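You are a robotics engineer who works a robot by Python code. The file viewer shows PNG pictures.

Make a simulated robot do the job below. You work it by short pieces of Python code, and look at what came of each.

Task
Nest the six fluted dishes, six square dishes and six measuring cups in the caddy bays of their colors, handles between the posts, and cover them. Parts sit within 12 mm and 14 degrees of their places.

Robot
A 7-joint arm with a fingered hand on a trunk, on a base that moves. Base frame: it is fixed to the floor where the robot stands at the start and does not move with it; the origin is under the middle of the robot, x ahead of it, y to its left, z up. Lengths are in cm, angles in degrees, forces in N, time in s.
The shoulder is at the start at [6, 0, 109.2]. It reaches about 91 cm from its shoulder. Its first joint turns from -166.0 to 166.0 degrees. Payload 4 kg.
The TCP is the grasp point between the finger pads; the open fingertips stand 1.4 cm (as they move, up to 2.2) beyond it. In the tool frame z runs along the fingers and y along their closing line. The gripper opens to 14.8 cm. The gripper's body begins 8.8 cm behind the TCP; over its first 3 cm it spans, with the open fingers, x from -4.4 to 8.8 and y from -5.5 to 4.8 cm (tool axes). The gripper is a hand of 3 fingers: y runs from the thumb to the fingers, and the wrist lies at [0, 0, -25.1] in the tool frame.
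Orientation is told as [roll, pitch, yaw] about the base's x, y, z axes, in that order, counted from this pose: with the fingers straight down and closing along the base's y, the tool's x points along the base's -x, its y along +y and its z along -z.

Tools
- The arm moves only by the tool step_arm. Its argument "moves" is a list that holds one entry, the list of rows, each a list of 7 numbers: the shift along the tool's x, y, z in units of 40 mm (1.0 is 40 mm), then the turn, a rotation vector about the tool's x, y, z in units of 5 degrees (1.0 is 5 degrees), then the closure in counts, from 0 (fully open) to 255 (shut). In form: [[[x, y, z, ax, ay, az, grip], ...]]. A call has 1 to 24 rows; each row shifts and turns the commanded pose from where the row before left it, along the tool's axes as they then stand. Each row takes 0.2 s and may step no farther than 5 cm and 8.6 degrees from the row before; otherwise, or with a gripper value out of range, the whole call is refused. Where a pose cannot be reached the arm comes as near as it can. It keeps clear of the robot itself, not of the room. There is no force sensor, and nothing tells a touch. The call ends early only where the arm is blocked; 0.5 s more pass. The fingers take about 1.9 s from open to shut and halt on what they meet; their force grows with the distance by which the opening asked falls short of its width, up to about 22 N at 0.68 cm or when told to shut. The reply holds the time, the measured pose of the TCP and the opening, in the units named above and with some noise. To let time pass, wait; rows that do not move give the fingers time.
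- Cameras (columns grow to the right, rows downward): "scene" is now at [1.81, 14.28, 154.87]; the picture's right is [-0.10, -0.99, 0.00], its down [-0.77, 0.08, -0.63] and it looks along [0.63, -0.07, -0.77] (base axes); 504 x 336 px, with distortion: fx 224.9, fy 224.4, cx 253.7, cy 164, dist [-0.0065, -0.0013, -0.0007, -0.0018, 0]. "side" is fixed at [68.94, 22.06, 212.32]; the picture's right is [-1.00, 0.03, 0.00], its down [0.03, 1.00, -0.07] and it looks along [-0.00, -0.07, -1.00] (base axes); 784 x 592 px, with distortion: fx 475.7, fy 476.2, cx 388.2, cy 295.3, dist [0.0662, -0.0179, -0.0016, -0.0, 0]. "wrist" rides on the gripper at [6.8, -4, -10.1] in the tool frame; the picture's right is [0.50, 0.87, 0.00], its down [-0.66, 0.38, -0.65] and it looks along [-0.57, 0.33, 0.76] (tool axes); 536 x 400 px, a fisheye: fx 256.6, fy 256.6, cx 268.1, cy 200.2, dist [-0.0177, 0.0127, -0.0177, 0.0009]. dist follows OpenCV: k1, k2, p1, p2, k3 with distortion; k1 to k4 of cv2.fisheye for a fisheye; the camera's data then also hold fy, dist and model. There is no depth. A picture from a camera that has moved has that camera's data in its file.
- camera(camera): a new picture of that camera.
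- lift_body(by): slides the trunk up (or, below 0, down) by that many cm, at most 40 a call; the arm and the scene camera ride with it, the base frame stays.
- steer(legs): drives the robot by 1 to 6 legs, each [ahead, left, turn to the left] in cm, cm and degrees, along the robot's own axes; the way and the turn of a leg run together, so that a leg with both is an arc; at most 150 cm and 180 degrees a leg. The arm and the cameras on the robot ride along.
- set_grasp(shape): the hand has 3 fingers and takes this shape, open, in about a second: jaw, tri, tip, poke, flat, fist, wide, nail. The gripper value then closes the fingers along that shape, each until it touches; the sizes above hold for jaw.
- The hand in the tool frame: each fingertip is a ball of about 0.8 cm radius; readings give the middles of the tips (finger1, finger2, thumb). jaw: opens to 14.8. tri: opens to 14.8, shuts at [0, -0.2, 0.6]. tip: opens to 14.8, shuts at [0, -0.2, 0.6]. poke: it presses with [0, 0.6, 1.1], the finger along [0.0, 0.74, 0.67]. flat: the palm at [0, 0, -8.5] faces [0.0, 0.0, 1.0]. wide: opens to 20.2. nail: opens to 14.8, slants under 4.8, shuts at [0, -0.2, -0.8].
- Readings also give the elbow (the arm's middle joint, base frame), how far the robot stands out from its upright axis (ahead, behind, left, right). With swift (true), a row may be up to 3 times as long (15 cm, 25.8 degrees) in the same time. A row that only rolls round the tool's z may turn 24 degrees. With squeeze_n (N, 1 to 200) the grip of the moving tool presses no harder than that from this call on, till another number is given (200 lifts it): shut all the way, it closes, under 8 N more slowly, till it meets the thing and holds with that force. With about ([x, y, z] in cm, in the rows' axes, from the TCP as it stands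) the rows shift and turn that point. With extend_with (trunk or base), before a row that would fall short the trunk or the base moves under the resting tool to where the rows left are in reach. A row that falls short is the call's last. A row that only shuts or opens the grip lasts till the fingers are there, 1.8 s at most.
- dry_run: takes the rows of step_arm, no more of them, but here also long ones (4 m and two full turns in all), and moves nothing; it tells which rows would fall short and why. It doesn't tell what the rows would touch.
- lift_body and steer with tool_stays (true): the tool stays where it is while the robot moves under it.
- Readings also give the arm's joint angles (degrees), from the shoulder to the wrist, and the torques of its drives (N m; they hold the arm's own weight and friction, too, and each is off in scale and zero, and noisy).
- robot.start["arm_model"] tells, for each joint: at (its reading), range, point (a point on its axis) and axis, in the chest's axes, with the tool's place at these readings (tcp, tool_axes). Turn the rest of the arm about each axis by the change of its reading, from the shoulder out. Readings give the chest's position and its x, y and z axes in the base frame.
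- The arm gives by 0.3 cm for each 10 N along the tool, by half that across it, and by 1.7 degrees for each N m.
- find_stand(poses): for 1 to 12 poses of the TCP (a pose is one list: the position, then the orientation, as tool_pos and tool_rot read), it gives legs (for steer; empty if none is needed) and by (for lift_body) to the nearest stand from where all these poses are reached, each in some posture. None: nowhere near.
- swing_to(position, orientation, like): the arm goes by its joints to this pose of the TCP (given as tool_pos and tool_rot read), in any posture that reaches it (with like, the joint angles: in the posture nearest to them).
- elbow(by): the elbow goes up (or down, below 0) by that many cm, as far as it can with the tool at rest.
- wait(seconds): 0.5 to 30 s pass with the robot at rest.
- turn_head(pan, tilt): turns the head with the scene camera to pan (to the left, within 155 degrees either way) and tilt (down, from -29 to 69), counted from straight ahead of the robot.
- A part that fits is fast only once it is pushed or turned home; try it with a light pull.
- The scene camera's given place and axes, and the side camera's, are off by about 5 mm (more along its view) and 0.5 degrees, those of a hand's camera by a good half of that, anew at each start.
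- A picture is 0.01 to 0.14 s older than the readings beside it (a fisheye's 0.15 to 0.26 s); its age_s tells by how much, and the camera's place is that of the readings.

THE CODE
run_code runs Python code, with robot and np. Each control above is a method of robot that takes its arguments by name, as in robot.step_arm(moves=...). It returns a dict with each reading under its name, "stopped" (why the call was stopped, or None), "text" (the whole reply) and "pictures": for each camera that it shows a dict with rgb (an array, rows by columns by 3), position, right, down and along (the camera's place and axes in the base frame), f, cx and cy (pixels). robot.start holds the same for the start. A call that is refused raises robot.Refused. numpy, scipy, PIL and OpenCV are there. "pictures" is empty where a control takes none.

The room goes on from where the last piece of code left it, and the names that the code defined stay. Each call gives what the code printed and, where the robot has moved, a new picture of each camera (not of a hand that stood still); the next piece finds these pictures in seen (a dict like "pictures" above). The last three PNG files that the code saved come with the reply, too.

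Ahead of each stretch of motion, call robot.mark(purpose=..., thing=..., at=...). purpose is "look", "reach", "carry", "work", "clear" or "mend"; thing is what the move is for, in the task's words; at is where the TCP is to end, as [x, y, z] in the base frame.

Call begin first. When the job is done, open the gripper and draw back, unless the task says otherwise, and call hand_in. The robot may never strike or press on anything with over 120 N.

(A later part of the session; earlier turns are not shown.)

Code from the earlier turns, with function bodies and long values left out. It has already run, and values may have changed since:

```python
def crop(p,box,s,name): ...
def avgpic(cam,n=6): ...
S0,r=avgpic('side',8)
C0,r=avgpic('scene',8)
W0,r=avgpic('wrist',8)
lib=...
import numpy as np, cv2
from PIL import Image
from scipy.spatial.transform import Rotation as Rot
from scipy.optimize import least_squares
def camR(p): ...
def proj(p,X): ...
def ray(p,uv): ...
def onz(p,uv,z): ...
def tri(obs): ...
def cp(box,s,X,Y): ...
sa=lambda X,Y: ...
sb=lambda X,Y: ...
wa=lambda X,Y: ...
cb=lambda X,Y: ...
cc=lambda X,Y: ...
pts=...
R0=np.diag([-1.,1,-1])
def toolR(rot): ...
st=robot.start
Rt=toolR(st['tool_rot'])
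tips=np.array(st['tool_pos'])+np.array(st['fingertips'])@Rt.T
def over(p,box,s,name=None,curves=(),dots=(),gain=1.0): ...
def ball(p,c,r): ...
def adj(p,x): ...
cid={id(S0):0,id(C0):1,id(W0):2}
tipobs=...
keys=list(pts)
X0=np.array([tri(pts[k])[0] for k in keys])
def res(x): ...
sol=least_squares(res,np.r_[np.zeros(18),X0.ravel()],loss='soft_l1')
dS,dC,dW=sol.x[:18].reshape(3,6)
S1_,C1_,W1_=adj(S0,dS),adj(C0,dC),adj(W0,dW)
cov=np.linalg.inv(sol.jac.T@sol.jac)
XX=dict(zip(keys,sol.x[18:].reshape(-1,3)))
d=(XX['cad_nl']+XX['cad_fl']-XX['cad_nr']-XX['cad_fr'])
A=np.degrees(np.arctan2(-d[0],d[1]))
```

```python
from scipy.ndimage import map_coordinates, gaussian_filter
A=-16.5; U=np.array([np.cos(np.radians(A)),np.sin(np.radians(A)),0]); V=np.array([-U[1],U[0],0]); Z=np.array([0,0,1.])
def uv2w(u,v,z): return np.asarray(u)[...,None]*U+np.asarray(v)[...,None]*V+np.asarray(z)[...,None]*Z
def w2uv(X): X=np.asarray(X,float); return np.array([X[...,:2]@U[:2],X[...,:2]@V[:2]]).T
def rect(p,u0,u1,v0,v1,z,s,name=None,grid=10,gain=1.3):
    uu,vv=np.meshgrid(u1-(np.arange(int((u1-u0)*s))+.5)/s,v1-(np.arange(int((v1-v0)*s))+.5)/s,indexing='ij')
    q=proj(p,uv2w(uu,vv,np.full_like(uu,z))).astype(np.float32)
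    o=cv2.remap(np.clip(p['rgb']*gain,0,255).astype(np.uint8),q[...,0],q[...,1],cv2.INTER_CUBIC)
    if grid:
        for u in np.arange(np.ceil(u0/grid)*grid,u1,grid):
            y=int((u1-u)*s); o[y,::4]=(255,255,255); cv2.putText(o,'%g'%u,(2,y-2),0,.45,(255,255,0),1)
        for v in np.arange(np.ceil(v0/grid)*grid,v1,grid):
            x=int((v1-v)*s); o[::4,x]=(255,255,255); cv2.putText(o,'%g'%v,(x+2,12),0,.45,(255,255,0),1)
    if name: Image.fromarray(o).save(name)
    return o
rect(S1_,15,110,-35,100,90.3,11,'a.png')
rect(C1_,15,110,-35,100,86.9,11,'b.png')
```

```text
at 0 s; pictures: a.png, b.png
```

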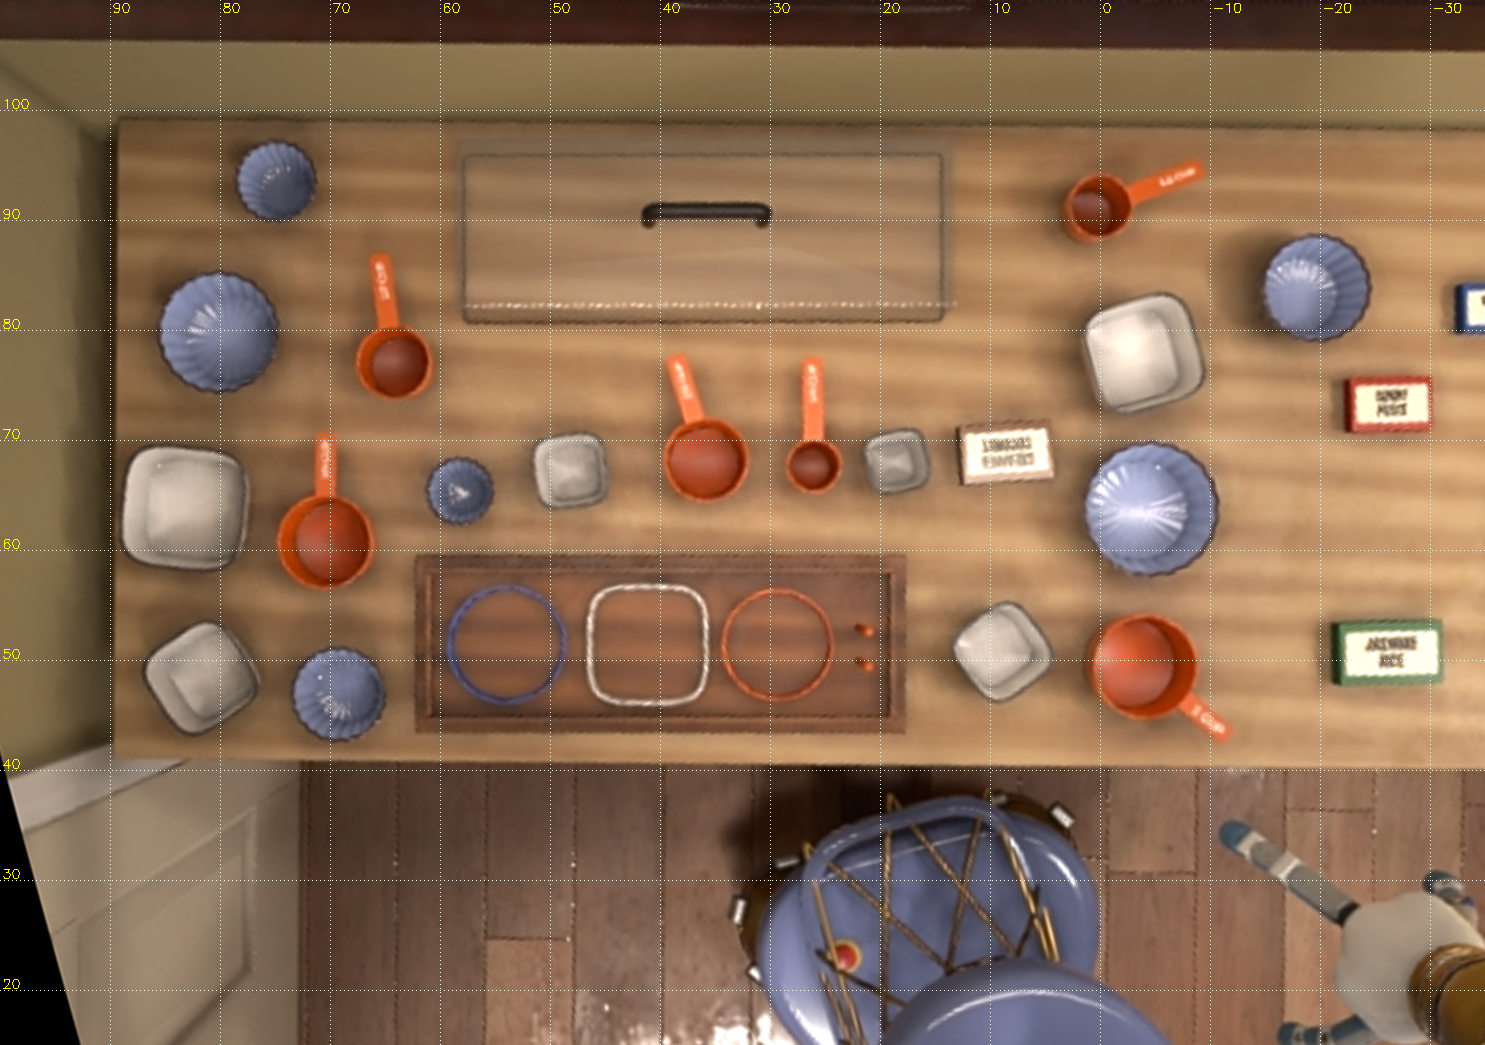

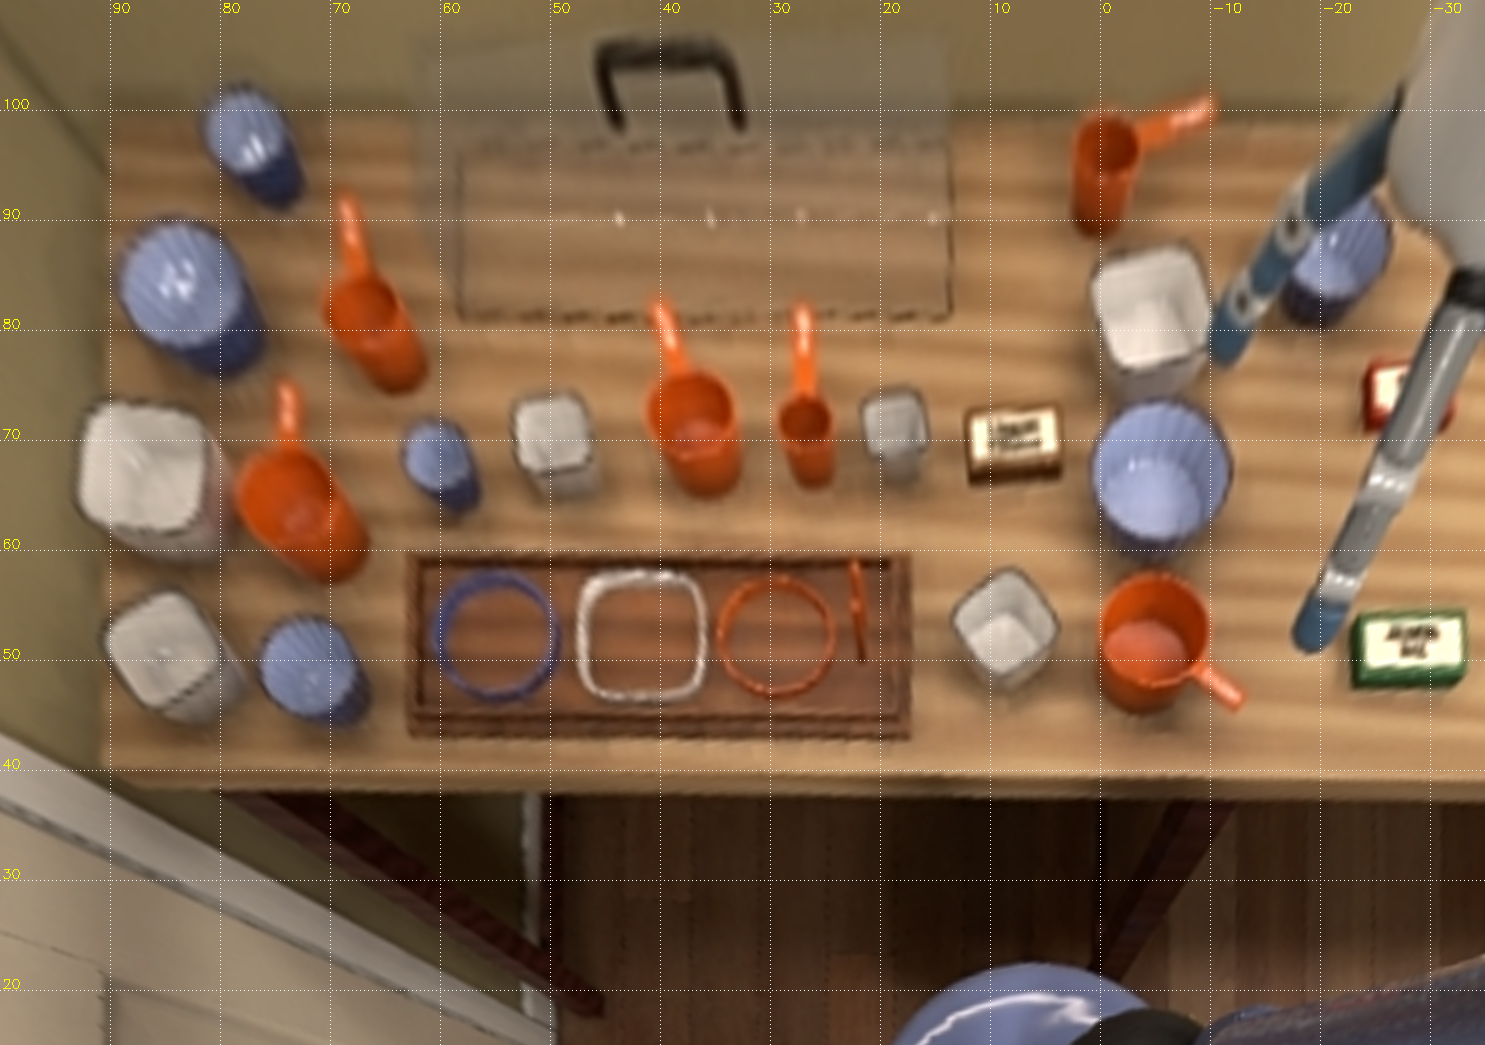

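```python
G={'F1':(63.8,-4.7,5.95),'F2':(79.9,80.1,5.35),'F3':(83.9,-19.7,4.75),'F4':(46.9,69.3,4.15),'F5':(93.6,74.9,3.6),'F6':(65.4,58.1,3.0),
'S1':(63.8,83.2,5.6),'S2':(77.9,-4.0,5.1),'S3':(48.3,81.7,4.5),'S4':(50.7,8.8,3.95),'S5':(67.3,48.2,3.4),'S6':(68.1,18.4,2.85),
'C1':(49.4,-4.2,4.6),'C2':(60.7,70.4,4.15),'C3':(68.1,35.8,3.7),'C4':(77,64.3,3.3),'C5':(91.2,0.1,2.85),'C6':(67.6,26,2.4),'cov':(88.5,36,0)}
for k in ['F5','C5','F3','F2','cov','S1']:
    u,v,_=G[k]; X=uv2w(u,v,90.5 if k!='cov' else 98)
    try:
        r=robot.find_stand(poses=[list(map(float,X))+[0,0,A]]); print(k,r['text'])
    except Exception as e: print(k,e)
print('leg mid',w2uv(onz(C1_,[319,252],0)),w2uv(onz(C1_,[313,250],0)),w2uv(onz(C1_,[325,254],0)))
print('leg left',w2uv(onz(C1_,[164,237],0)))
crop(np.clip(C0['rgbf']*2.5,0,255).astype(np.uint8),(0,130,504,336),3,'a.png')
crop(np.clip(S0['rgbf']*1.6,0,255).astype(np.uint8),(470,150,784,400),4.5,'b.png')
crop(np.clip(S0['rgbf']*3,0,255).astype(np.uint8),(0,0,400,592),2,'c.png')
```

```text
F5 legs: [[52.5, 37.5, 0.0]]
by: -20.0
C5 legs: [[45.0, 7.5, 0.0]]
by: -20.0
F3 legs: [[22.5, -52.5, 0.0], [0.0, 0.0, 15.0]]
by: -20.0
F2 legs: [[52.5, 37.5, 0.0]]
by: -20.0
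cov legs: [[52.5, 22.5, 0.0]]
by: -20.0
S1 legs: [[30.0, 45.0, 0.0]]
by: 0.0
leg mid [ 52.5033958 -20.4033561] [ 53.1430921  -16.38481901] [ 51.86974829 -24.38012589]
leg left [43.74903512 86.97584912]
at 0 s; pictures: scene, wrist, side, a.png, b.png, c.png
```

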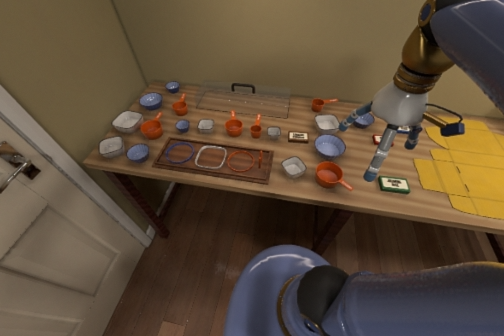

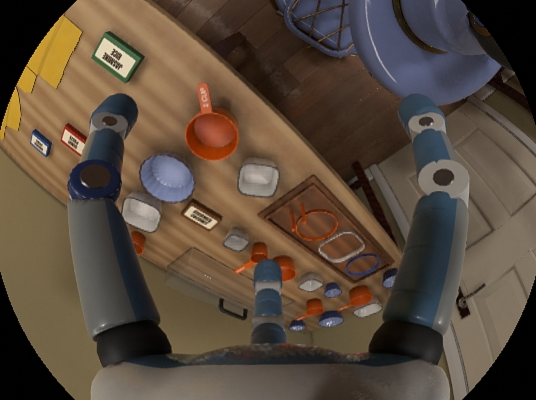

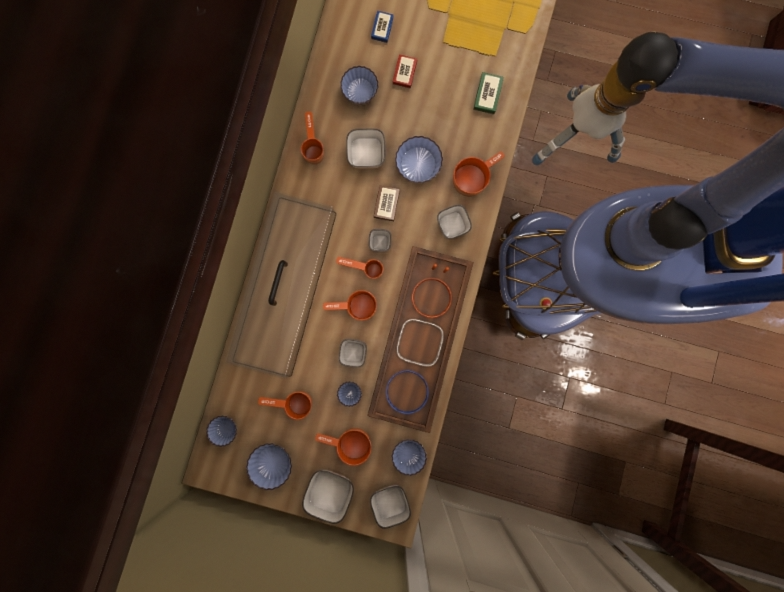

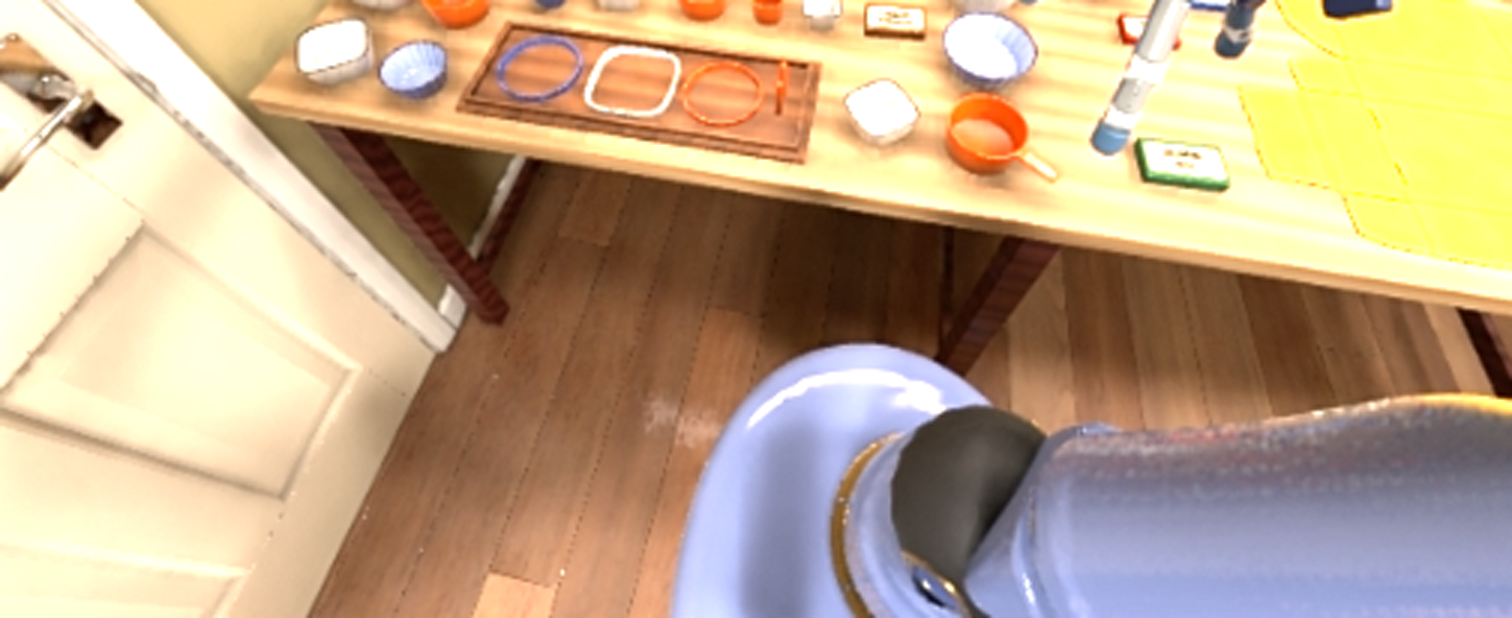

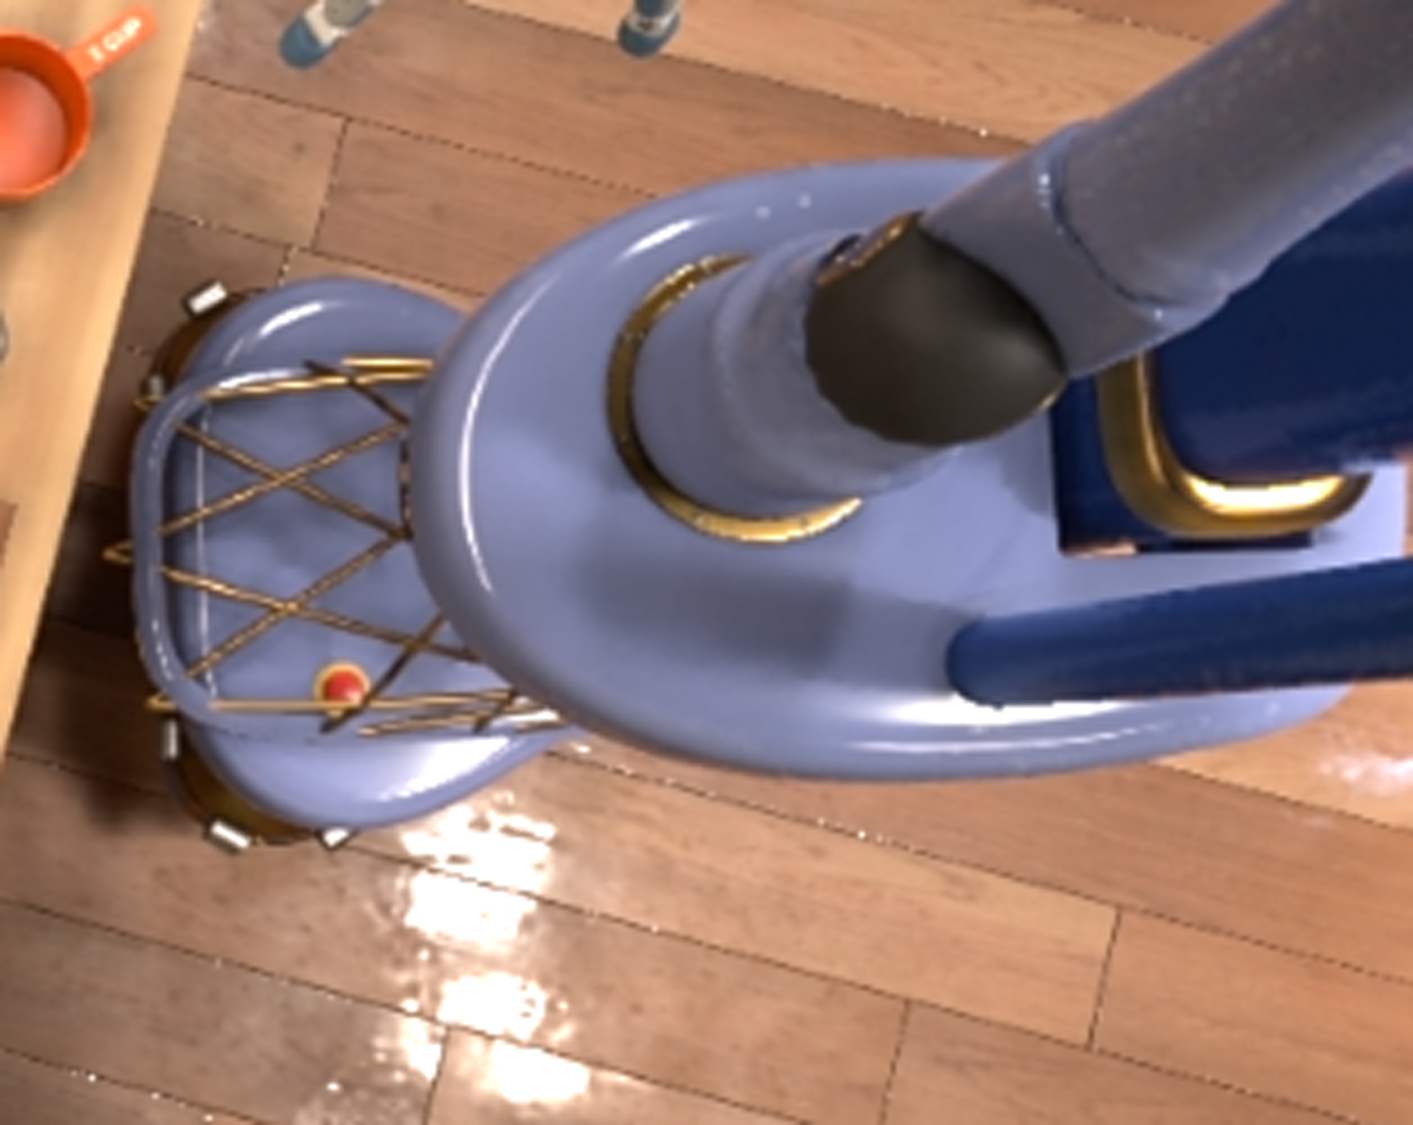

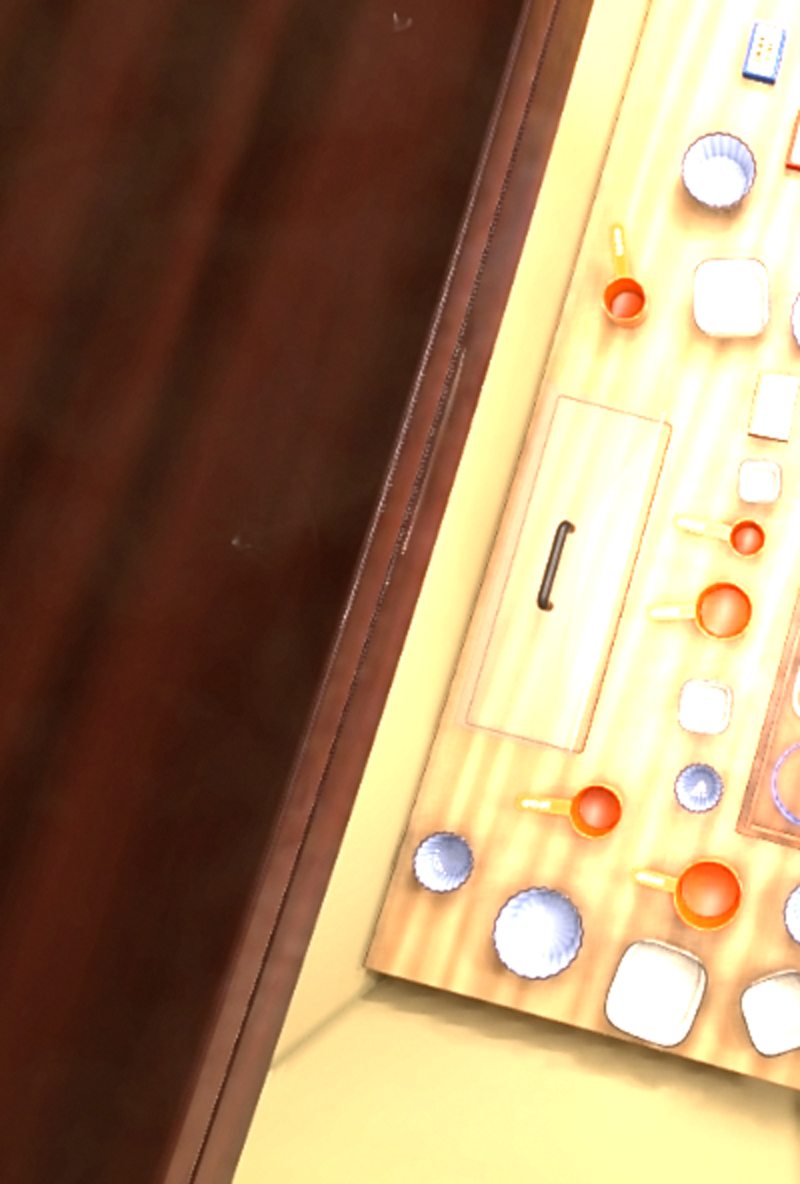

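```python
am=robot.start['arm_model']; q_at=np.array(am['at']); PT=np.array(am['point']); AX=np.array(am['axis']); AX/=np.linalg.norm(AX,axis=1)[:,None]
TA=np.array(am['tool_axes']).T
def fk(q):
    R=np.eye(3); t=np.zeros(3); P=[]
    for i in range(7):
        P.append(R@PT[i]+t)
        Ri=Rot.from_rotvec(AX[i]*np.radians(q[i]-q_at[i])).as_matrix()
        t=t+R@(PT[i]-Ri@PT[i]); R=R@Ri
    return R@np.array(am['tcp'])+t,R@TA,np.array(P)
for q4 in (2,10,20,30,40,60):
    p,R,P=fk([0,0,0,q4,0,0,0]); print(q4,np.linalg.norm(P[5]-P[1]).round(2),P[3].round(1),P[5].round(1))
def row(p0,R0_,p1,R1,g):
    return list(map(float,R0_.T@(p1-p0)/4))+list(map(float,np.degrees(Rot.from_matrix(R0_.T@R1).as_rotvec())/5))+[int(round(g))]
p0=np.array(st['tool_pos']); Rr=toolR(st['tool_rot'])
for x in (60,66,69,71,73):
    p1=np.array([x,0,95.]);p2=np.array([x,0,90.5])
    r=robot.dry_run(moves=[[row(p0,Rr,p1,Rr,0),row(p1,Rr,p2,Rr,0)]]); print(x,r['text'])
print(r.keys())
```

```text
2 66.12 [ 9.6 -0.  33.7] [ 7.1 -0.  66.1]
10 66.39 [ 9.6 -0.  33.7] [11.7 -0.  66.2]
20 66.27 [ 9.6 -0.  33.7] [17.3 -0.  65.3]
30 65.64 [ 9.6 -0.  33.7] [22.7 -0.  63.5]
40 64.52 [ 9.6 -0.  33.7] [27.6 -0.  60.8]
60 60.81 [ 9.6 -0.  33.7] [35.8 -0.  53. ]
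60 every row is in reach
fingertips at the last pose, as now bent (base frame): [[53.0, 4.1, 90.0], [67.2, 4.1, 90.0], [60.1, -8.2, 90.0]]
66 every row is in reach
fingertips at the last pose, as now bent (base frame): [[59.0, 4.1, 90.0], [73.2, 4.1, 90.0], [66.1, -8.2, 90.0]]
69 every row is in reach
fingertips at the last pose, as now bent (base frame): [[62.0, 4.1, 90.1], [76.2, 4.1, 90.1], [69.1, -8.2, 90.1]]
71 every row is in reach
fingertips at the last pose, as now bent (base frame): [[64.0, 4.1, 90.1], [78.2, 4.1, 90.1], [71.1, -8.2, 90.1]]
73 would fall short: row 1, 2 (row 1: the arm is stretched; short by 2.3 cm and 0.0 degrees; no clear posture reaches the last pose from here; it does with the base 10.0 cm ahead and 0.0 to the left; it does with the tool turned by [0.0, -15.0, 0.0] degrees about the base axes; with extend_with the robot looks for a place from which the rows are in reach)
fingertips at the last pose, as now bent (base frame): [[66.0, 4.1, 90.1], [80.2, 4.1, 90.1], [73.1, -8.2, 90.1]]
dict_keys(['stopped', 'text', 'would fall short', 'fingertips at the last pose, as now bent (base frame)', 'pictures'])
at 0 s; pictures: scene, wrist, side
```

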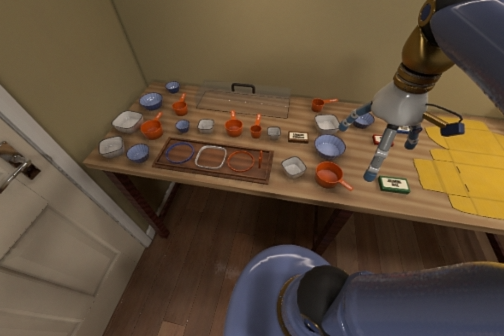

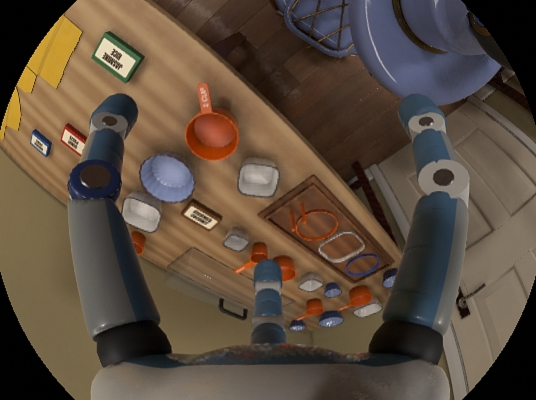

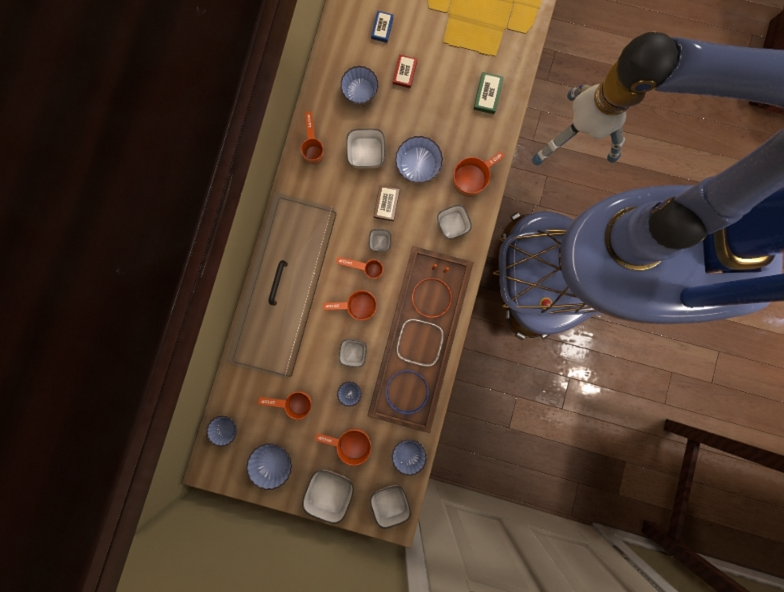

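```python
LOG=[]
def show(r):
    p=np.array(r['tool_pos']); b=r['robot x, y, heading']
    R=toolR(r['tool_rot']); th=-R[:,1]; psi=np.degrees(np.arctan2(th@V,th@U)); tilt=np.degrees(np.arccos(min(1,-R[2,2])))
    print('t=%.1f'%r['time_s'],'stop:',r['stopped'],'tcp uvz',w2uv(p).round(2),p[2],'psi %.1f tilt %.1f'%(psi,tilt),'w',r['grip_width'],'tips',r['fingertips'])
    print('   q',r['joint angles'],'elb',w2uv(r['elbow']).round(1),r['elbow'][2],'base',w2uv(b[:2]+[0]).round(2),round(b[2]-A,2),'chest z',r['chest position'][2],'tq',r['joint torques'])
def drive(u,v,head=0.,**kw):
    global last
    b=last['robot x, y, heading']; d=(uv2w(u,v,0.)[:2]-b[:2]); th=np.radians(A+head-b[2]); a=np.radians(b[2])+th/2
    k=1/np.sinc(th/2/np.pi)
    leg=[float(k*(d[0]*np.cos(a)+d[1]*np.sin(a))),float(k*(-d[0]*np.sin(a)+d[1]*np.cos(a))),float(np.degrees(th))]
    print('leg',np.round(leg,2))
    last=robot.steer(legs=[leg],**kw); LOG.append(last); show(last); return last
last=robot.start
def mark(purpose,thing,u,v,z): robot.mark(purpose=purpose,thing=thing,at=[round(float(a),1) for a in uv2w(u,v,z)])
mark('reach','largest measuring cup',49.4,-4.2,91)
r=drive(13.0,17.0)
print(r['text'])
```

```text
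leg [ 15.44  14.92 -16.5 ]
t=2.1 stop: None tcp uvz [44.75  1.81] 120.2 psi -90.2 tilt 0.1 w 14.79 tips [[7.03, 4.1, 0.65], [-7.11, 4.19, 0.6], [0.0, -8.23, 0.65]]
   q [-41.0, -22.4, -51.7, 103.1, -17.4, 91.2, -98.8] elb [13.   8.1] 141.2 base [13.32 17.18] 0.2 chest z 109.26 tq [0.04, 1.37, 2.65, -6.23, -0.03, -0.07, 0.01]
time_s: 2.1
tool_pos: [43.42, -10.97, 120.2]
tool_rot: [0.1, 0.0, -16.7]
grip_width: 14.79
shape: jaw
fingertips: [[7.03, 4.1, 0.65], [-7.11, 4.19, 0.6], [0.0, -8.23, 0.65]]
joint angles: [-41.0, -22.4, -51.7, 103.1, -17.4, 91.2, -98.8]
joint torques: [0.04, 1.37, 2.65, -6.23, -0.03, -0.07, 0.01]
elbow: [14.74, 4.12, 141.2]
trunk travel left (down, up): [-52.7, 6.3]
robot x, y, heading: [17.65, 12.69, -16.3]
stands out: [39.7, 31.7, 32.7, 31.4]
chest position: [17.53, 12.61, 109.26]
chest axes: [[0.9585, -0.2851, 0.0001], [0.2851, 0.9585, 0.0001], [-0.0001, -0.0001, 1.0]]
head pan, tilt: [-6.0, 50.6]
at 2 s; pictures: scene, wrist, side
```

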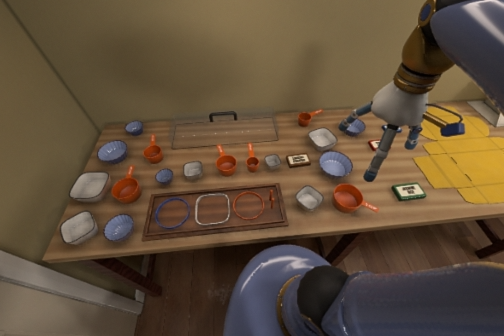

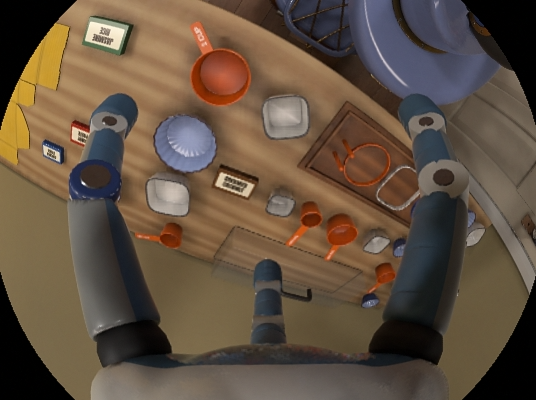

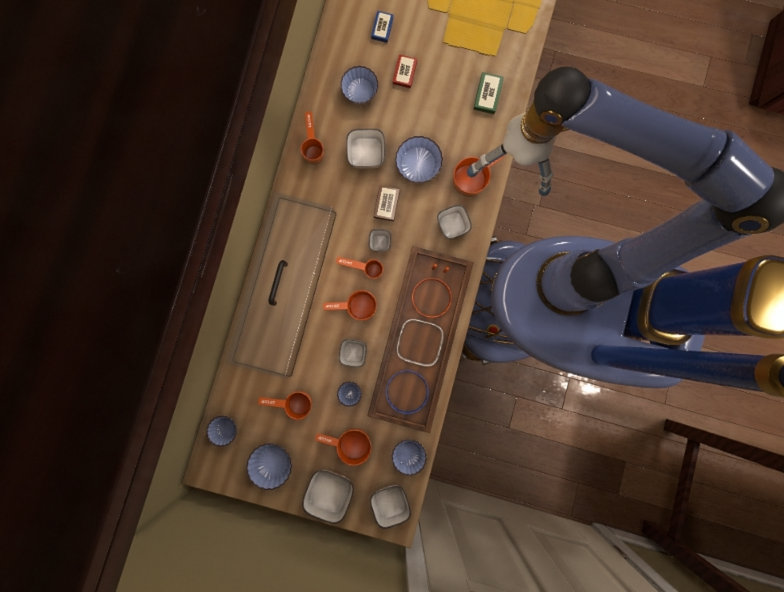

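```python
a=robot.camera(camera='wrist')['pictures']['wrist']; b=robot.camera(camera='wrist')['pictures']['wrist']
print(np.abs(a['rgb'].astype(float)-b['rgb']).mean(),a['position'],b['position'],a['right'],b['right'],seen['wrist']['position'],a['age_s'],b['age_s'])
Sa,_=avgpic('side',4); Ca,_=avgpic('scene',4); Wa,_=avgpic('wrist',4)
print(Ca['position'],Ca['right'],Ca['along'])
crop(Wa,(130,10,430,320),4.5,'a.png')
crop(Ca,(40,95,400,260),4,'b.png')
```

```text
3.8400435323383086 [ 35.86 -12.84 130.4 ] [ 35.86 -12.84 130.4 ] [-2.308e-01  9.730e-01  3.000e-04] [-2.308e-01  9.730e-01  3.000e-04] [ 35.86 -12.84 130.4 ] 0.209 0.209
[ 23.39  25.76 154.88] [-3.835e-01 -9.235e-01 -1.000e-04] [ 0.5858 -0.2431 -0.7731]
at 2 s; pictures: a.png, b.png
```

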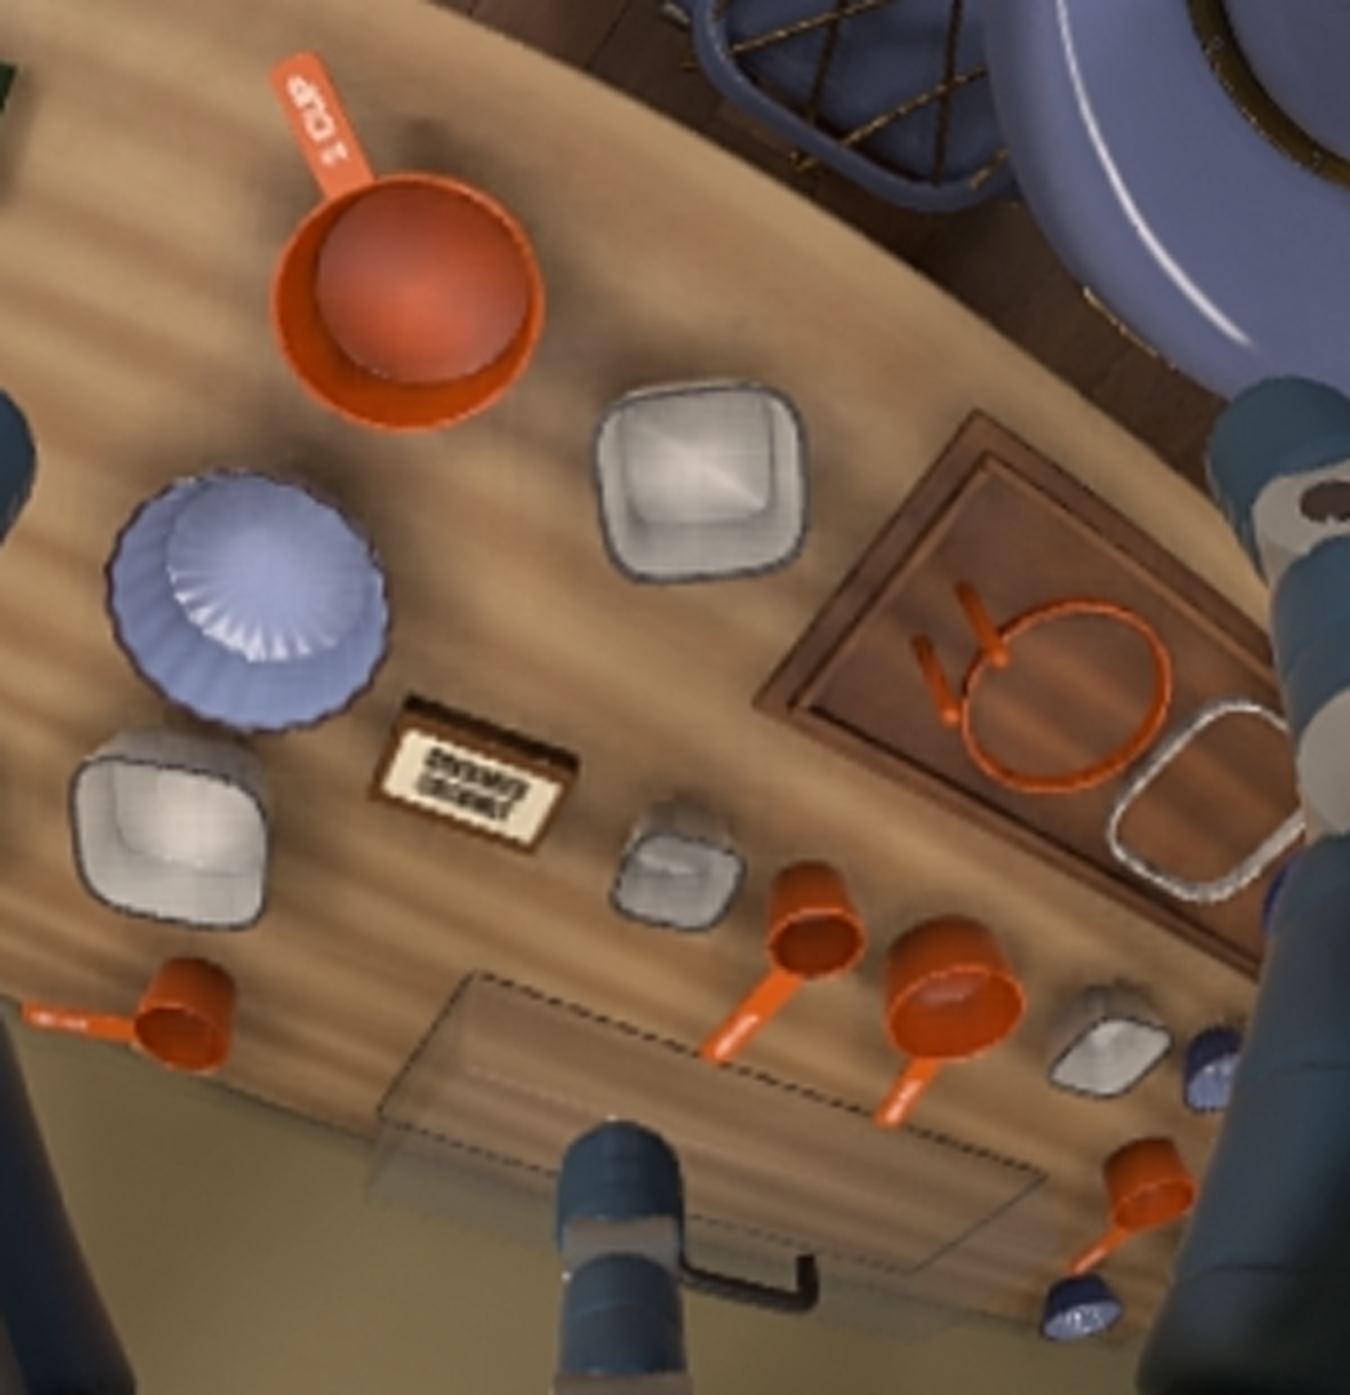

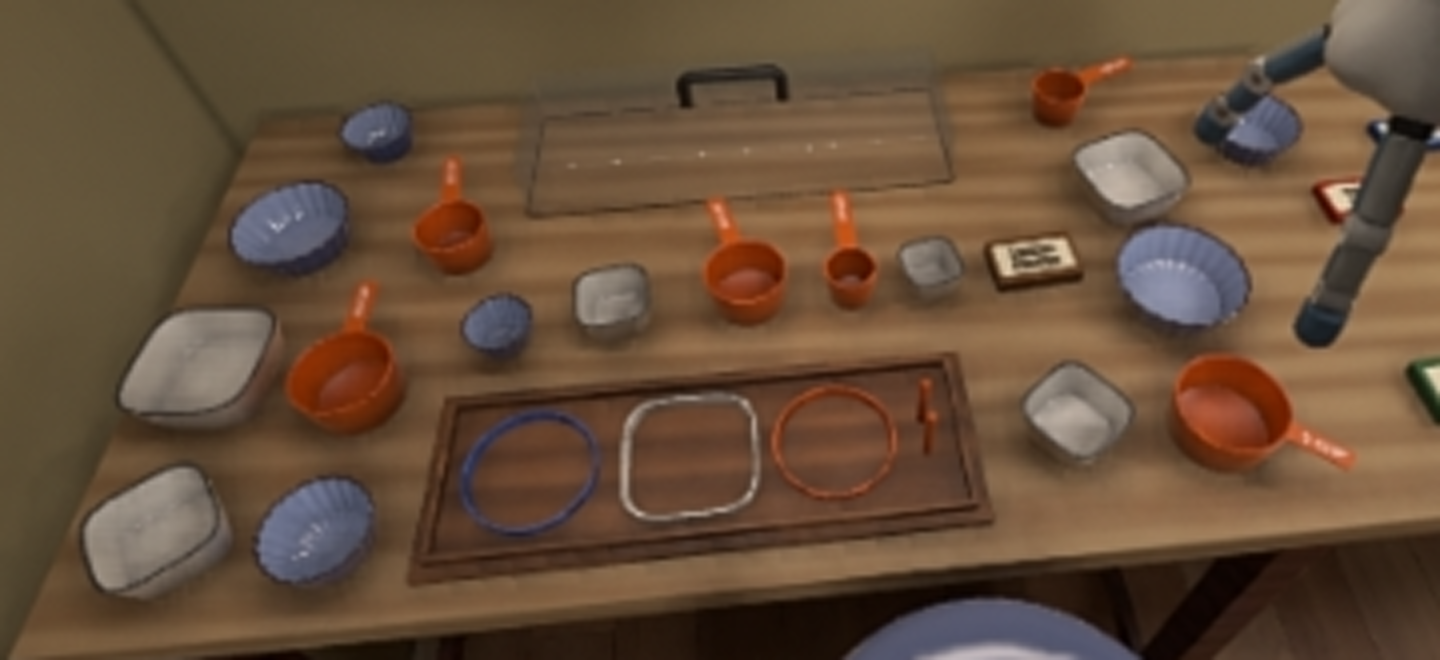

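```python
TW=np.array([U,V,Z])
def T(p):
    q=dict(p); q['position']=TW@p['position']
    for k in ('right','down','along'): q[k]=TW@p[k]
    if 'rgbf' not in q: q['rgbf']=q['rgb'].astype(np.float32)
    return q
NSQ=4.5
def rimc(kind,x,N=72,t=None,dr=0,dz=0):
    # x: u,v,z,R,yaw,[tilt_u,tilt_v]
    if t is None: t=np.linspace(0,2*np.pi,N,endpoint=False)
    r=np.full_like(t,x[3]+dr)
    if kind=='S': r=r/(np.abs(np.cos(t))**NSQ+np.abs(np.sin(t))**NSQ)**(1/NSQ)
    a=t+np.radians(x[4]); du=r*np.cos(a); dv=r*np.sin(a)
    zz=x[2]+dz+(du*x[5]+dv*x[6] if len(x)>5 else 0*t)
    return np.stack([x[0]+du,x[1]+dv,zz],-1)
def closed(c): return np.r_[c,c[:1]]
def chan(p,kind):
    key='_ch'+kind
    if key not in p:
        f=p['rgbf']
        g={'F':-(f[...,0]*.3+f[...,1]*.5+f[...,2]*.2),'S':-f.mean(2),'C':f[...,0]*.8+f[...,1]*.2,'W':f.mean(2)}[kind]
        p[key]=g
    return p[key]
def edges(p,kind,x,rng=2.0,N=72,mask=None,thr=4,ck=None,w=1.5):
    t=np.linspace(0,2*np.pi,N,endpoint=False)
    uv=proj(p,rimc(kind,x,t=t)); d=proj(p,rimc(kind,x,t=t+.01))-uv; d/=np.linalg.norm(d,axis=1)[:,None]
    n=np.stack([d[:,1],-d[:,0]],-1); s=np.arange(-rng-w,rng+w+.01,.25); g=chan(p,ck or kind)
    prof=0
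    for o in (-1,0,1):
        P=uv[:,None]+n[:,None]*s[None,:,None]+o*d[:,None]
        prof=prof+map_coordinates(g,[P[...,1],P[...,0]],order=3,mode='nearest',prefilter=True)/3
    k=int(w*4); mid=prof[:,k:-k]; rid=mid-(prof[:,:-2*k]+prof[:,2*k:])/2; both=mid-np.maximum(prof[:,:-2*k],prof[:,2*k:])
    sc=rid*.5+both*.5; j=sc.argmax(1); ii=np.arange(N)
    ok=(j>0)&(j<sc.shape[1]-1)&(both[ii,j]>thr)&(uv[:,0]>3)&(uv[:,1]>3)&(uv[:,0]<g.shape[1]-3)&(uv[:,1]<g.shape[0]-3)
    jj=np.clip(j,1,sc.shape[1]-2); a,b,c=sc[ii,jj-1],sc[ii,jj],sc[ii,jj+1]
    off=s[k:-k][jj]+.25*np.clip(.5*(a-c)/(a-2*b+c-1e-9),-1,1)
    if mask is not None: ok&=mask(uv)
    return t[ok],(uv+n*off[:,None])[ok],n[ok]
yaws={'S1':-3,'S2':-13,'S3':-35,'S4':38,'S5':-3,'S6':-8}
OB={k:np.array([u,v,{'F':90.2,'S':90.1,'C':90.8}[k[0]],R-.08,yaws.get(k,0)],float) for k,(u,v,R) in G.items() if k!='cov'}
views=[dict(p=T(S0),cam=0),dict(p=T(C0),cam=1),dict(p=T(W0),cam=2),dict(p=T(Ca),cam=1),dict(p=T(Wa),cam=2)]
skip=[[],['F3'],['C5','F3','C3','F4','S3','C6'],['F3'],['F3','F6','F2','S1','C2','S3','F4']]
for vw,s in zip(views,skip): vw['see']=[k for k in OB if k not in s]; vw['d']=np.zeros(6)
DC=np.array([dS,dC,dW])
def vcam(vw,DC_=None,d=None):
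    q=adj(vw['p'],(DC if DC_ is None else DC_)[vw['cam']]+(vw['d'] if d is None else d)); return q
for vw in views:
    for kd in 'FSC': chan(vw['p'],kd)
def fit1(k,x,vws,rng=(3,2,1.5,1.5),free=(0,1,2,3,4),prior=None,N=72,verbose=True):
    x=np.array(x,float); kind=k[0]; free=[f for f in free if f!=4 or kind=='S']
    cams=[vcam(vw) for vw in vws]
    for rg in rng:
        E=[edges(c,kind,x,rg,N,mask=vw.get('mask')) for c,vw in zip(cams,vws)]
        def f(y):
            xx=x.copy(); xx[free]=y
            r=[np.sum((proj(c,rimc(kind,xx,t=t))-e)*n,1) for c,(t,e,n) in zip(cams,E) if len(t)]
            if prior is not None: r.append((xx-prior[0])[free]/np.array(prior[1])[free]*.3)
            return np.concatenate(r)
        s=least_squares(f,x[free],loss='cauchy',f_scale=.4); x[free]=s.x
    if verbose: print(k,x.round(2),[len(e[0]) for e in E],'med',np.median(np.abs(s.fun)).round(2))
    return x
for k in OB: OB[k]=fit1(k,OB[k],[vw for vw in views if k in vw['see']])
cur=lambda ks:[closed(rimc(k[0],OB[k])) for k in ks]
over(vcam(views[0]),(190,50,520,540),3,'a.png',cur(OB),gain=1.3)
over(vcam(views[3]),(40,95,400,260),4,'b.png',cur(OB),gain=1.3)
over(vcam(views[4]),(130,10,430,320),4.5,'c.png',cur(OB),gain=1.3)
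```

```text
F1 [63.74 -4.48 90.52  6.03  0.  ] [60, 50, 53, 50, 49] med 0.24
F2 [79.81 80.15 90.42  5.42  0.  ] [60, 42, 50, 49] med 0.21
F3 [ 73.38   6.35 142.85   2.73   0.  ] [58] med 0.12
F4 [46.88 69.27 90.28  4.22  0.  ] [68, 52, 56] med 0.14
F5 [93.64 75.   90.14  3.62  0.  ] [59, 44, 46, 50, 45] med 0.17
F6 [65.36 58.3  89.96  2.96  0.  ] [57, 54, 57, 62] med 0.25
S1 [63.83 83.32 90.59  5.5  -5.75] [71, 51, 52, 68] med 0.23
S2 [77.85 -3.88 90.54  4.96 15.8 ] [56, 39, 62, 50, 59] med 0.23
S3 [ 48.35  81.79  90.4    4.37 -57.01] [69, 49, 66] med 0.22
S4 [50.83  8.9  90.15  3.83 36.82] [61, 45, 68, 46, 69] med 0.26
S5 [67.22 48.22 90.26  3.3   6.7 ] [57, 57, 62, 54, 70] med 0.24
S6 [68.09 18.46 90.1   2.74 11.16] [66, 60, 64, 51, 62] med 0.25
C1 [49.5  -3.85 91.24  4.61  0.  ] [54, 43, 69, 54, 69] med 0.28
C2 [60.7  70.16 91.19  4.15  0.  ] [63, 23, 19, 46] med 0.17
C3 [68.12 35.78 91.26  3.74  0.  ] [67, 53, 60, 68] med 0.21
C4 [76.87 63.95 91.19  3.29  0.  ] [69, 49, 38, 52, 54] med 0.24
C5 [90.98  0.16 91.09  2.86  0.  ] [68, 64, 68, 58] med 0.28
C6 [67.64 26.06 90.97  2.42  0.  ] [67, 59, 66, 65] med 0.18
at 2 s; pictures: a.png, b.png, c.png
```

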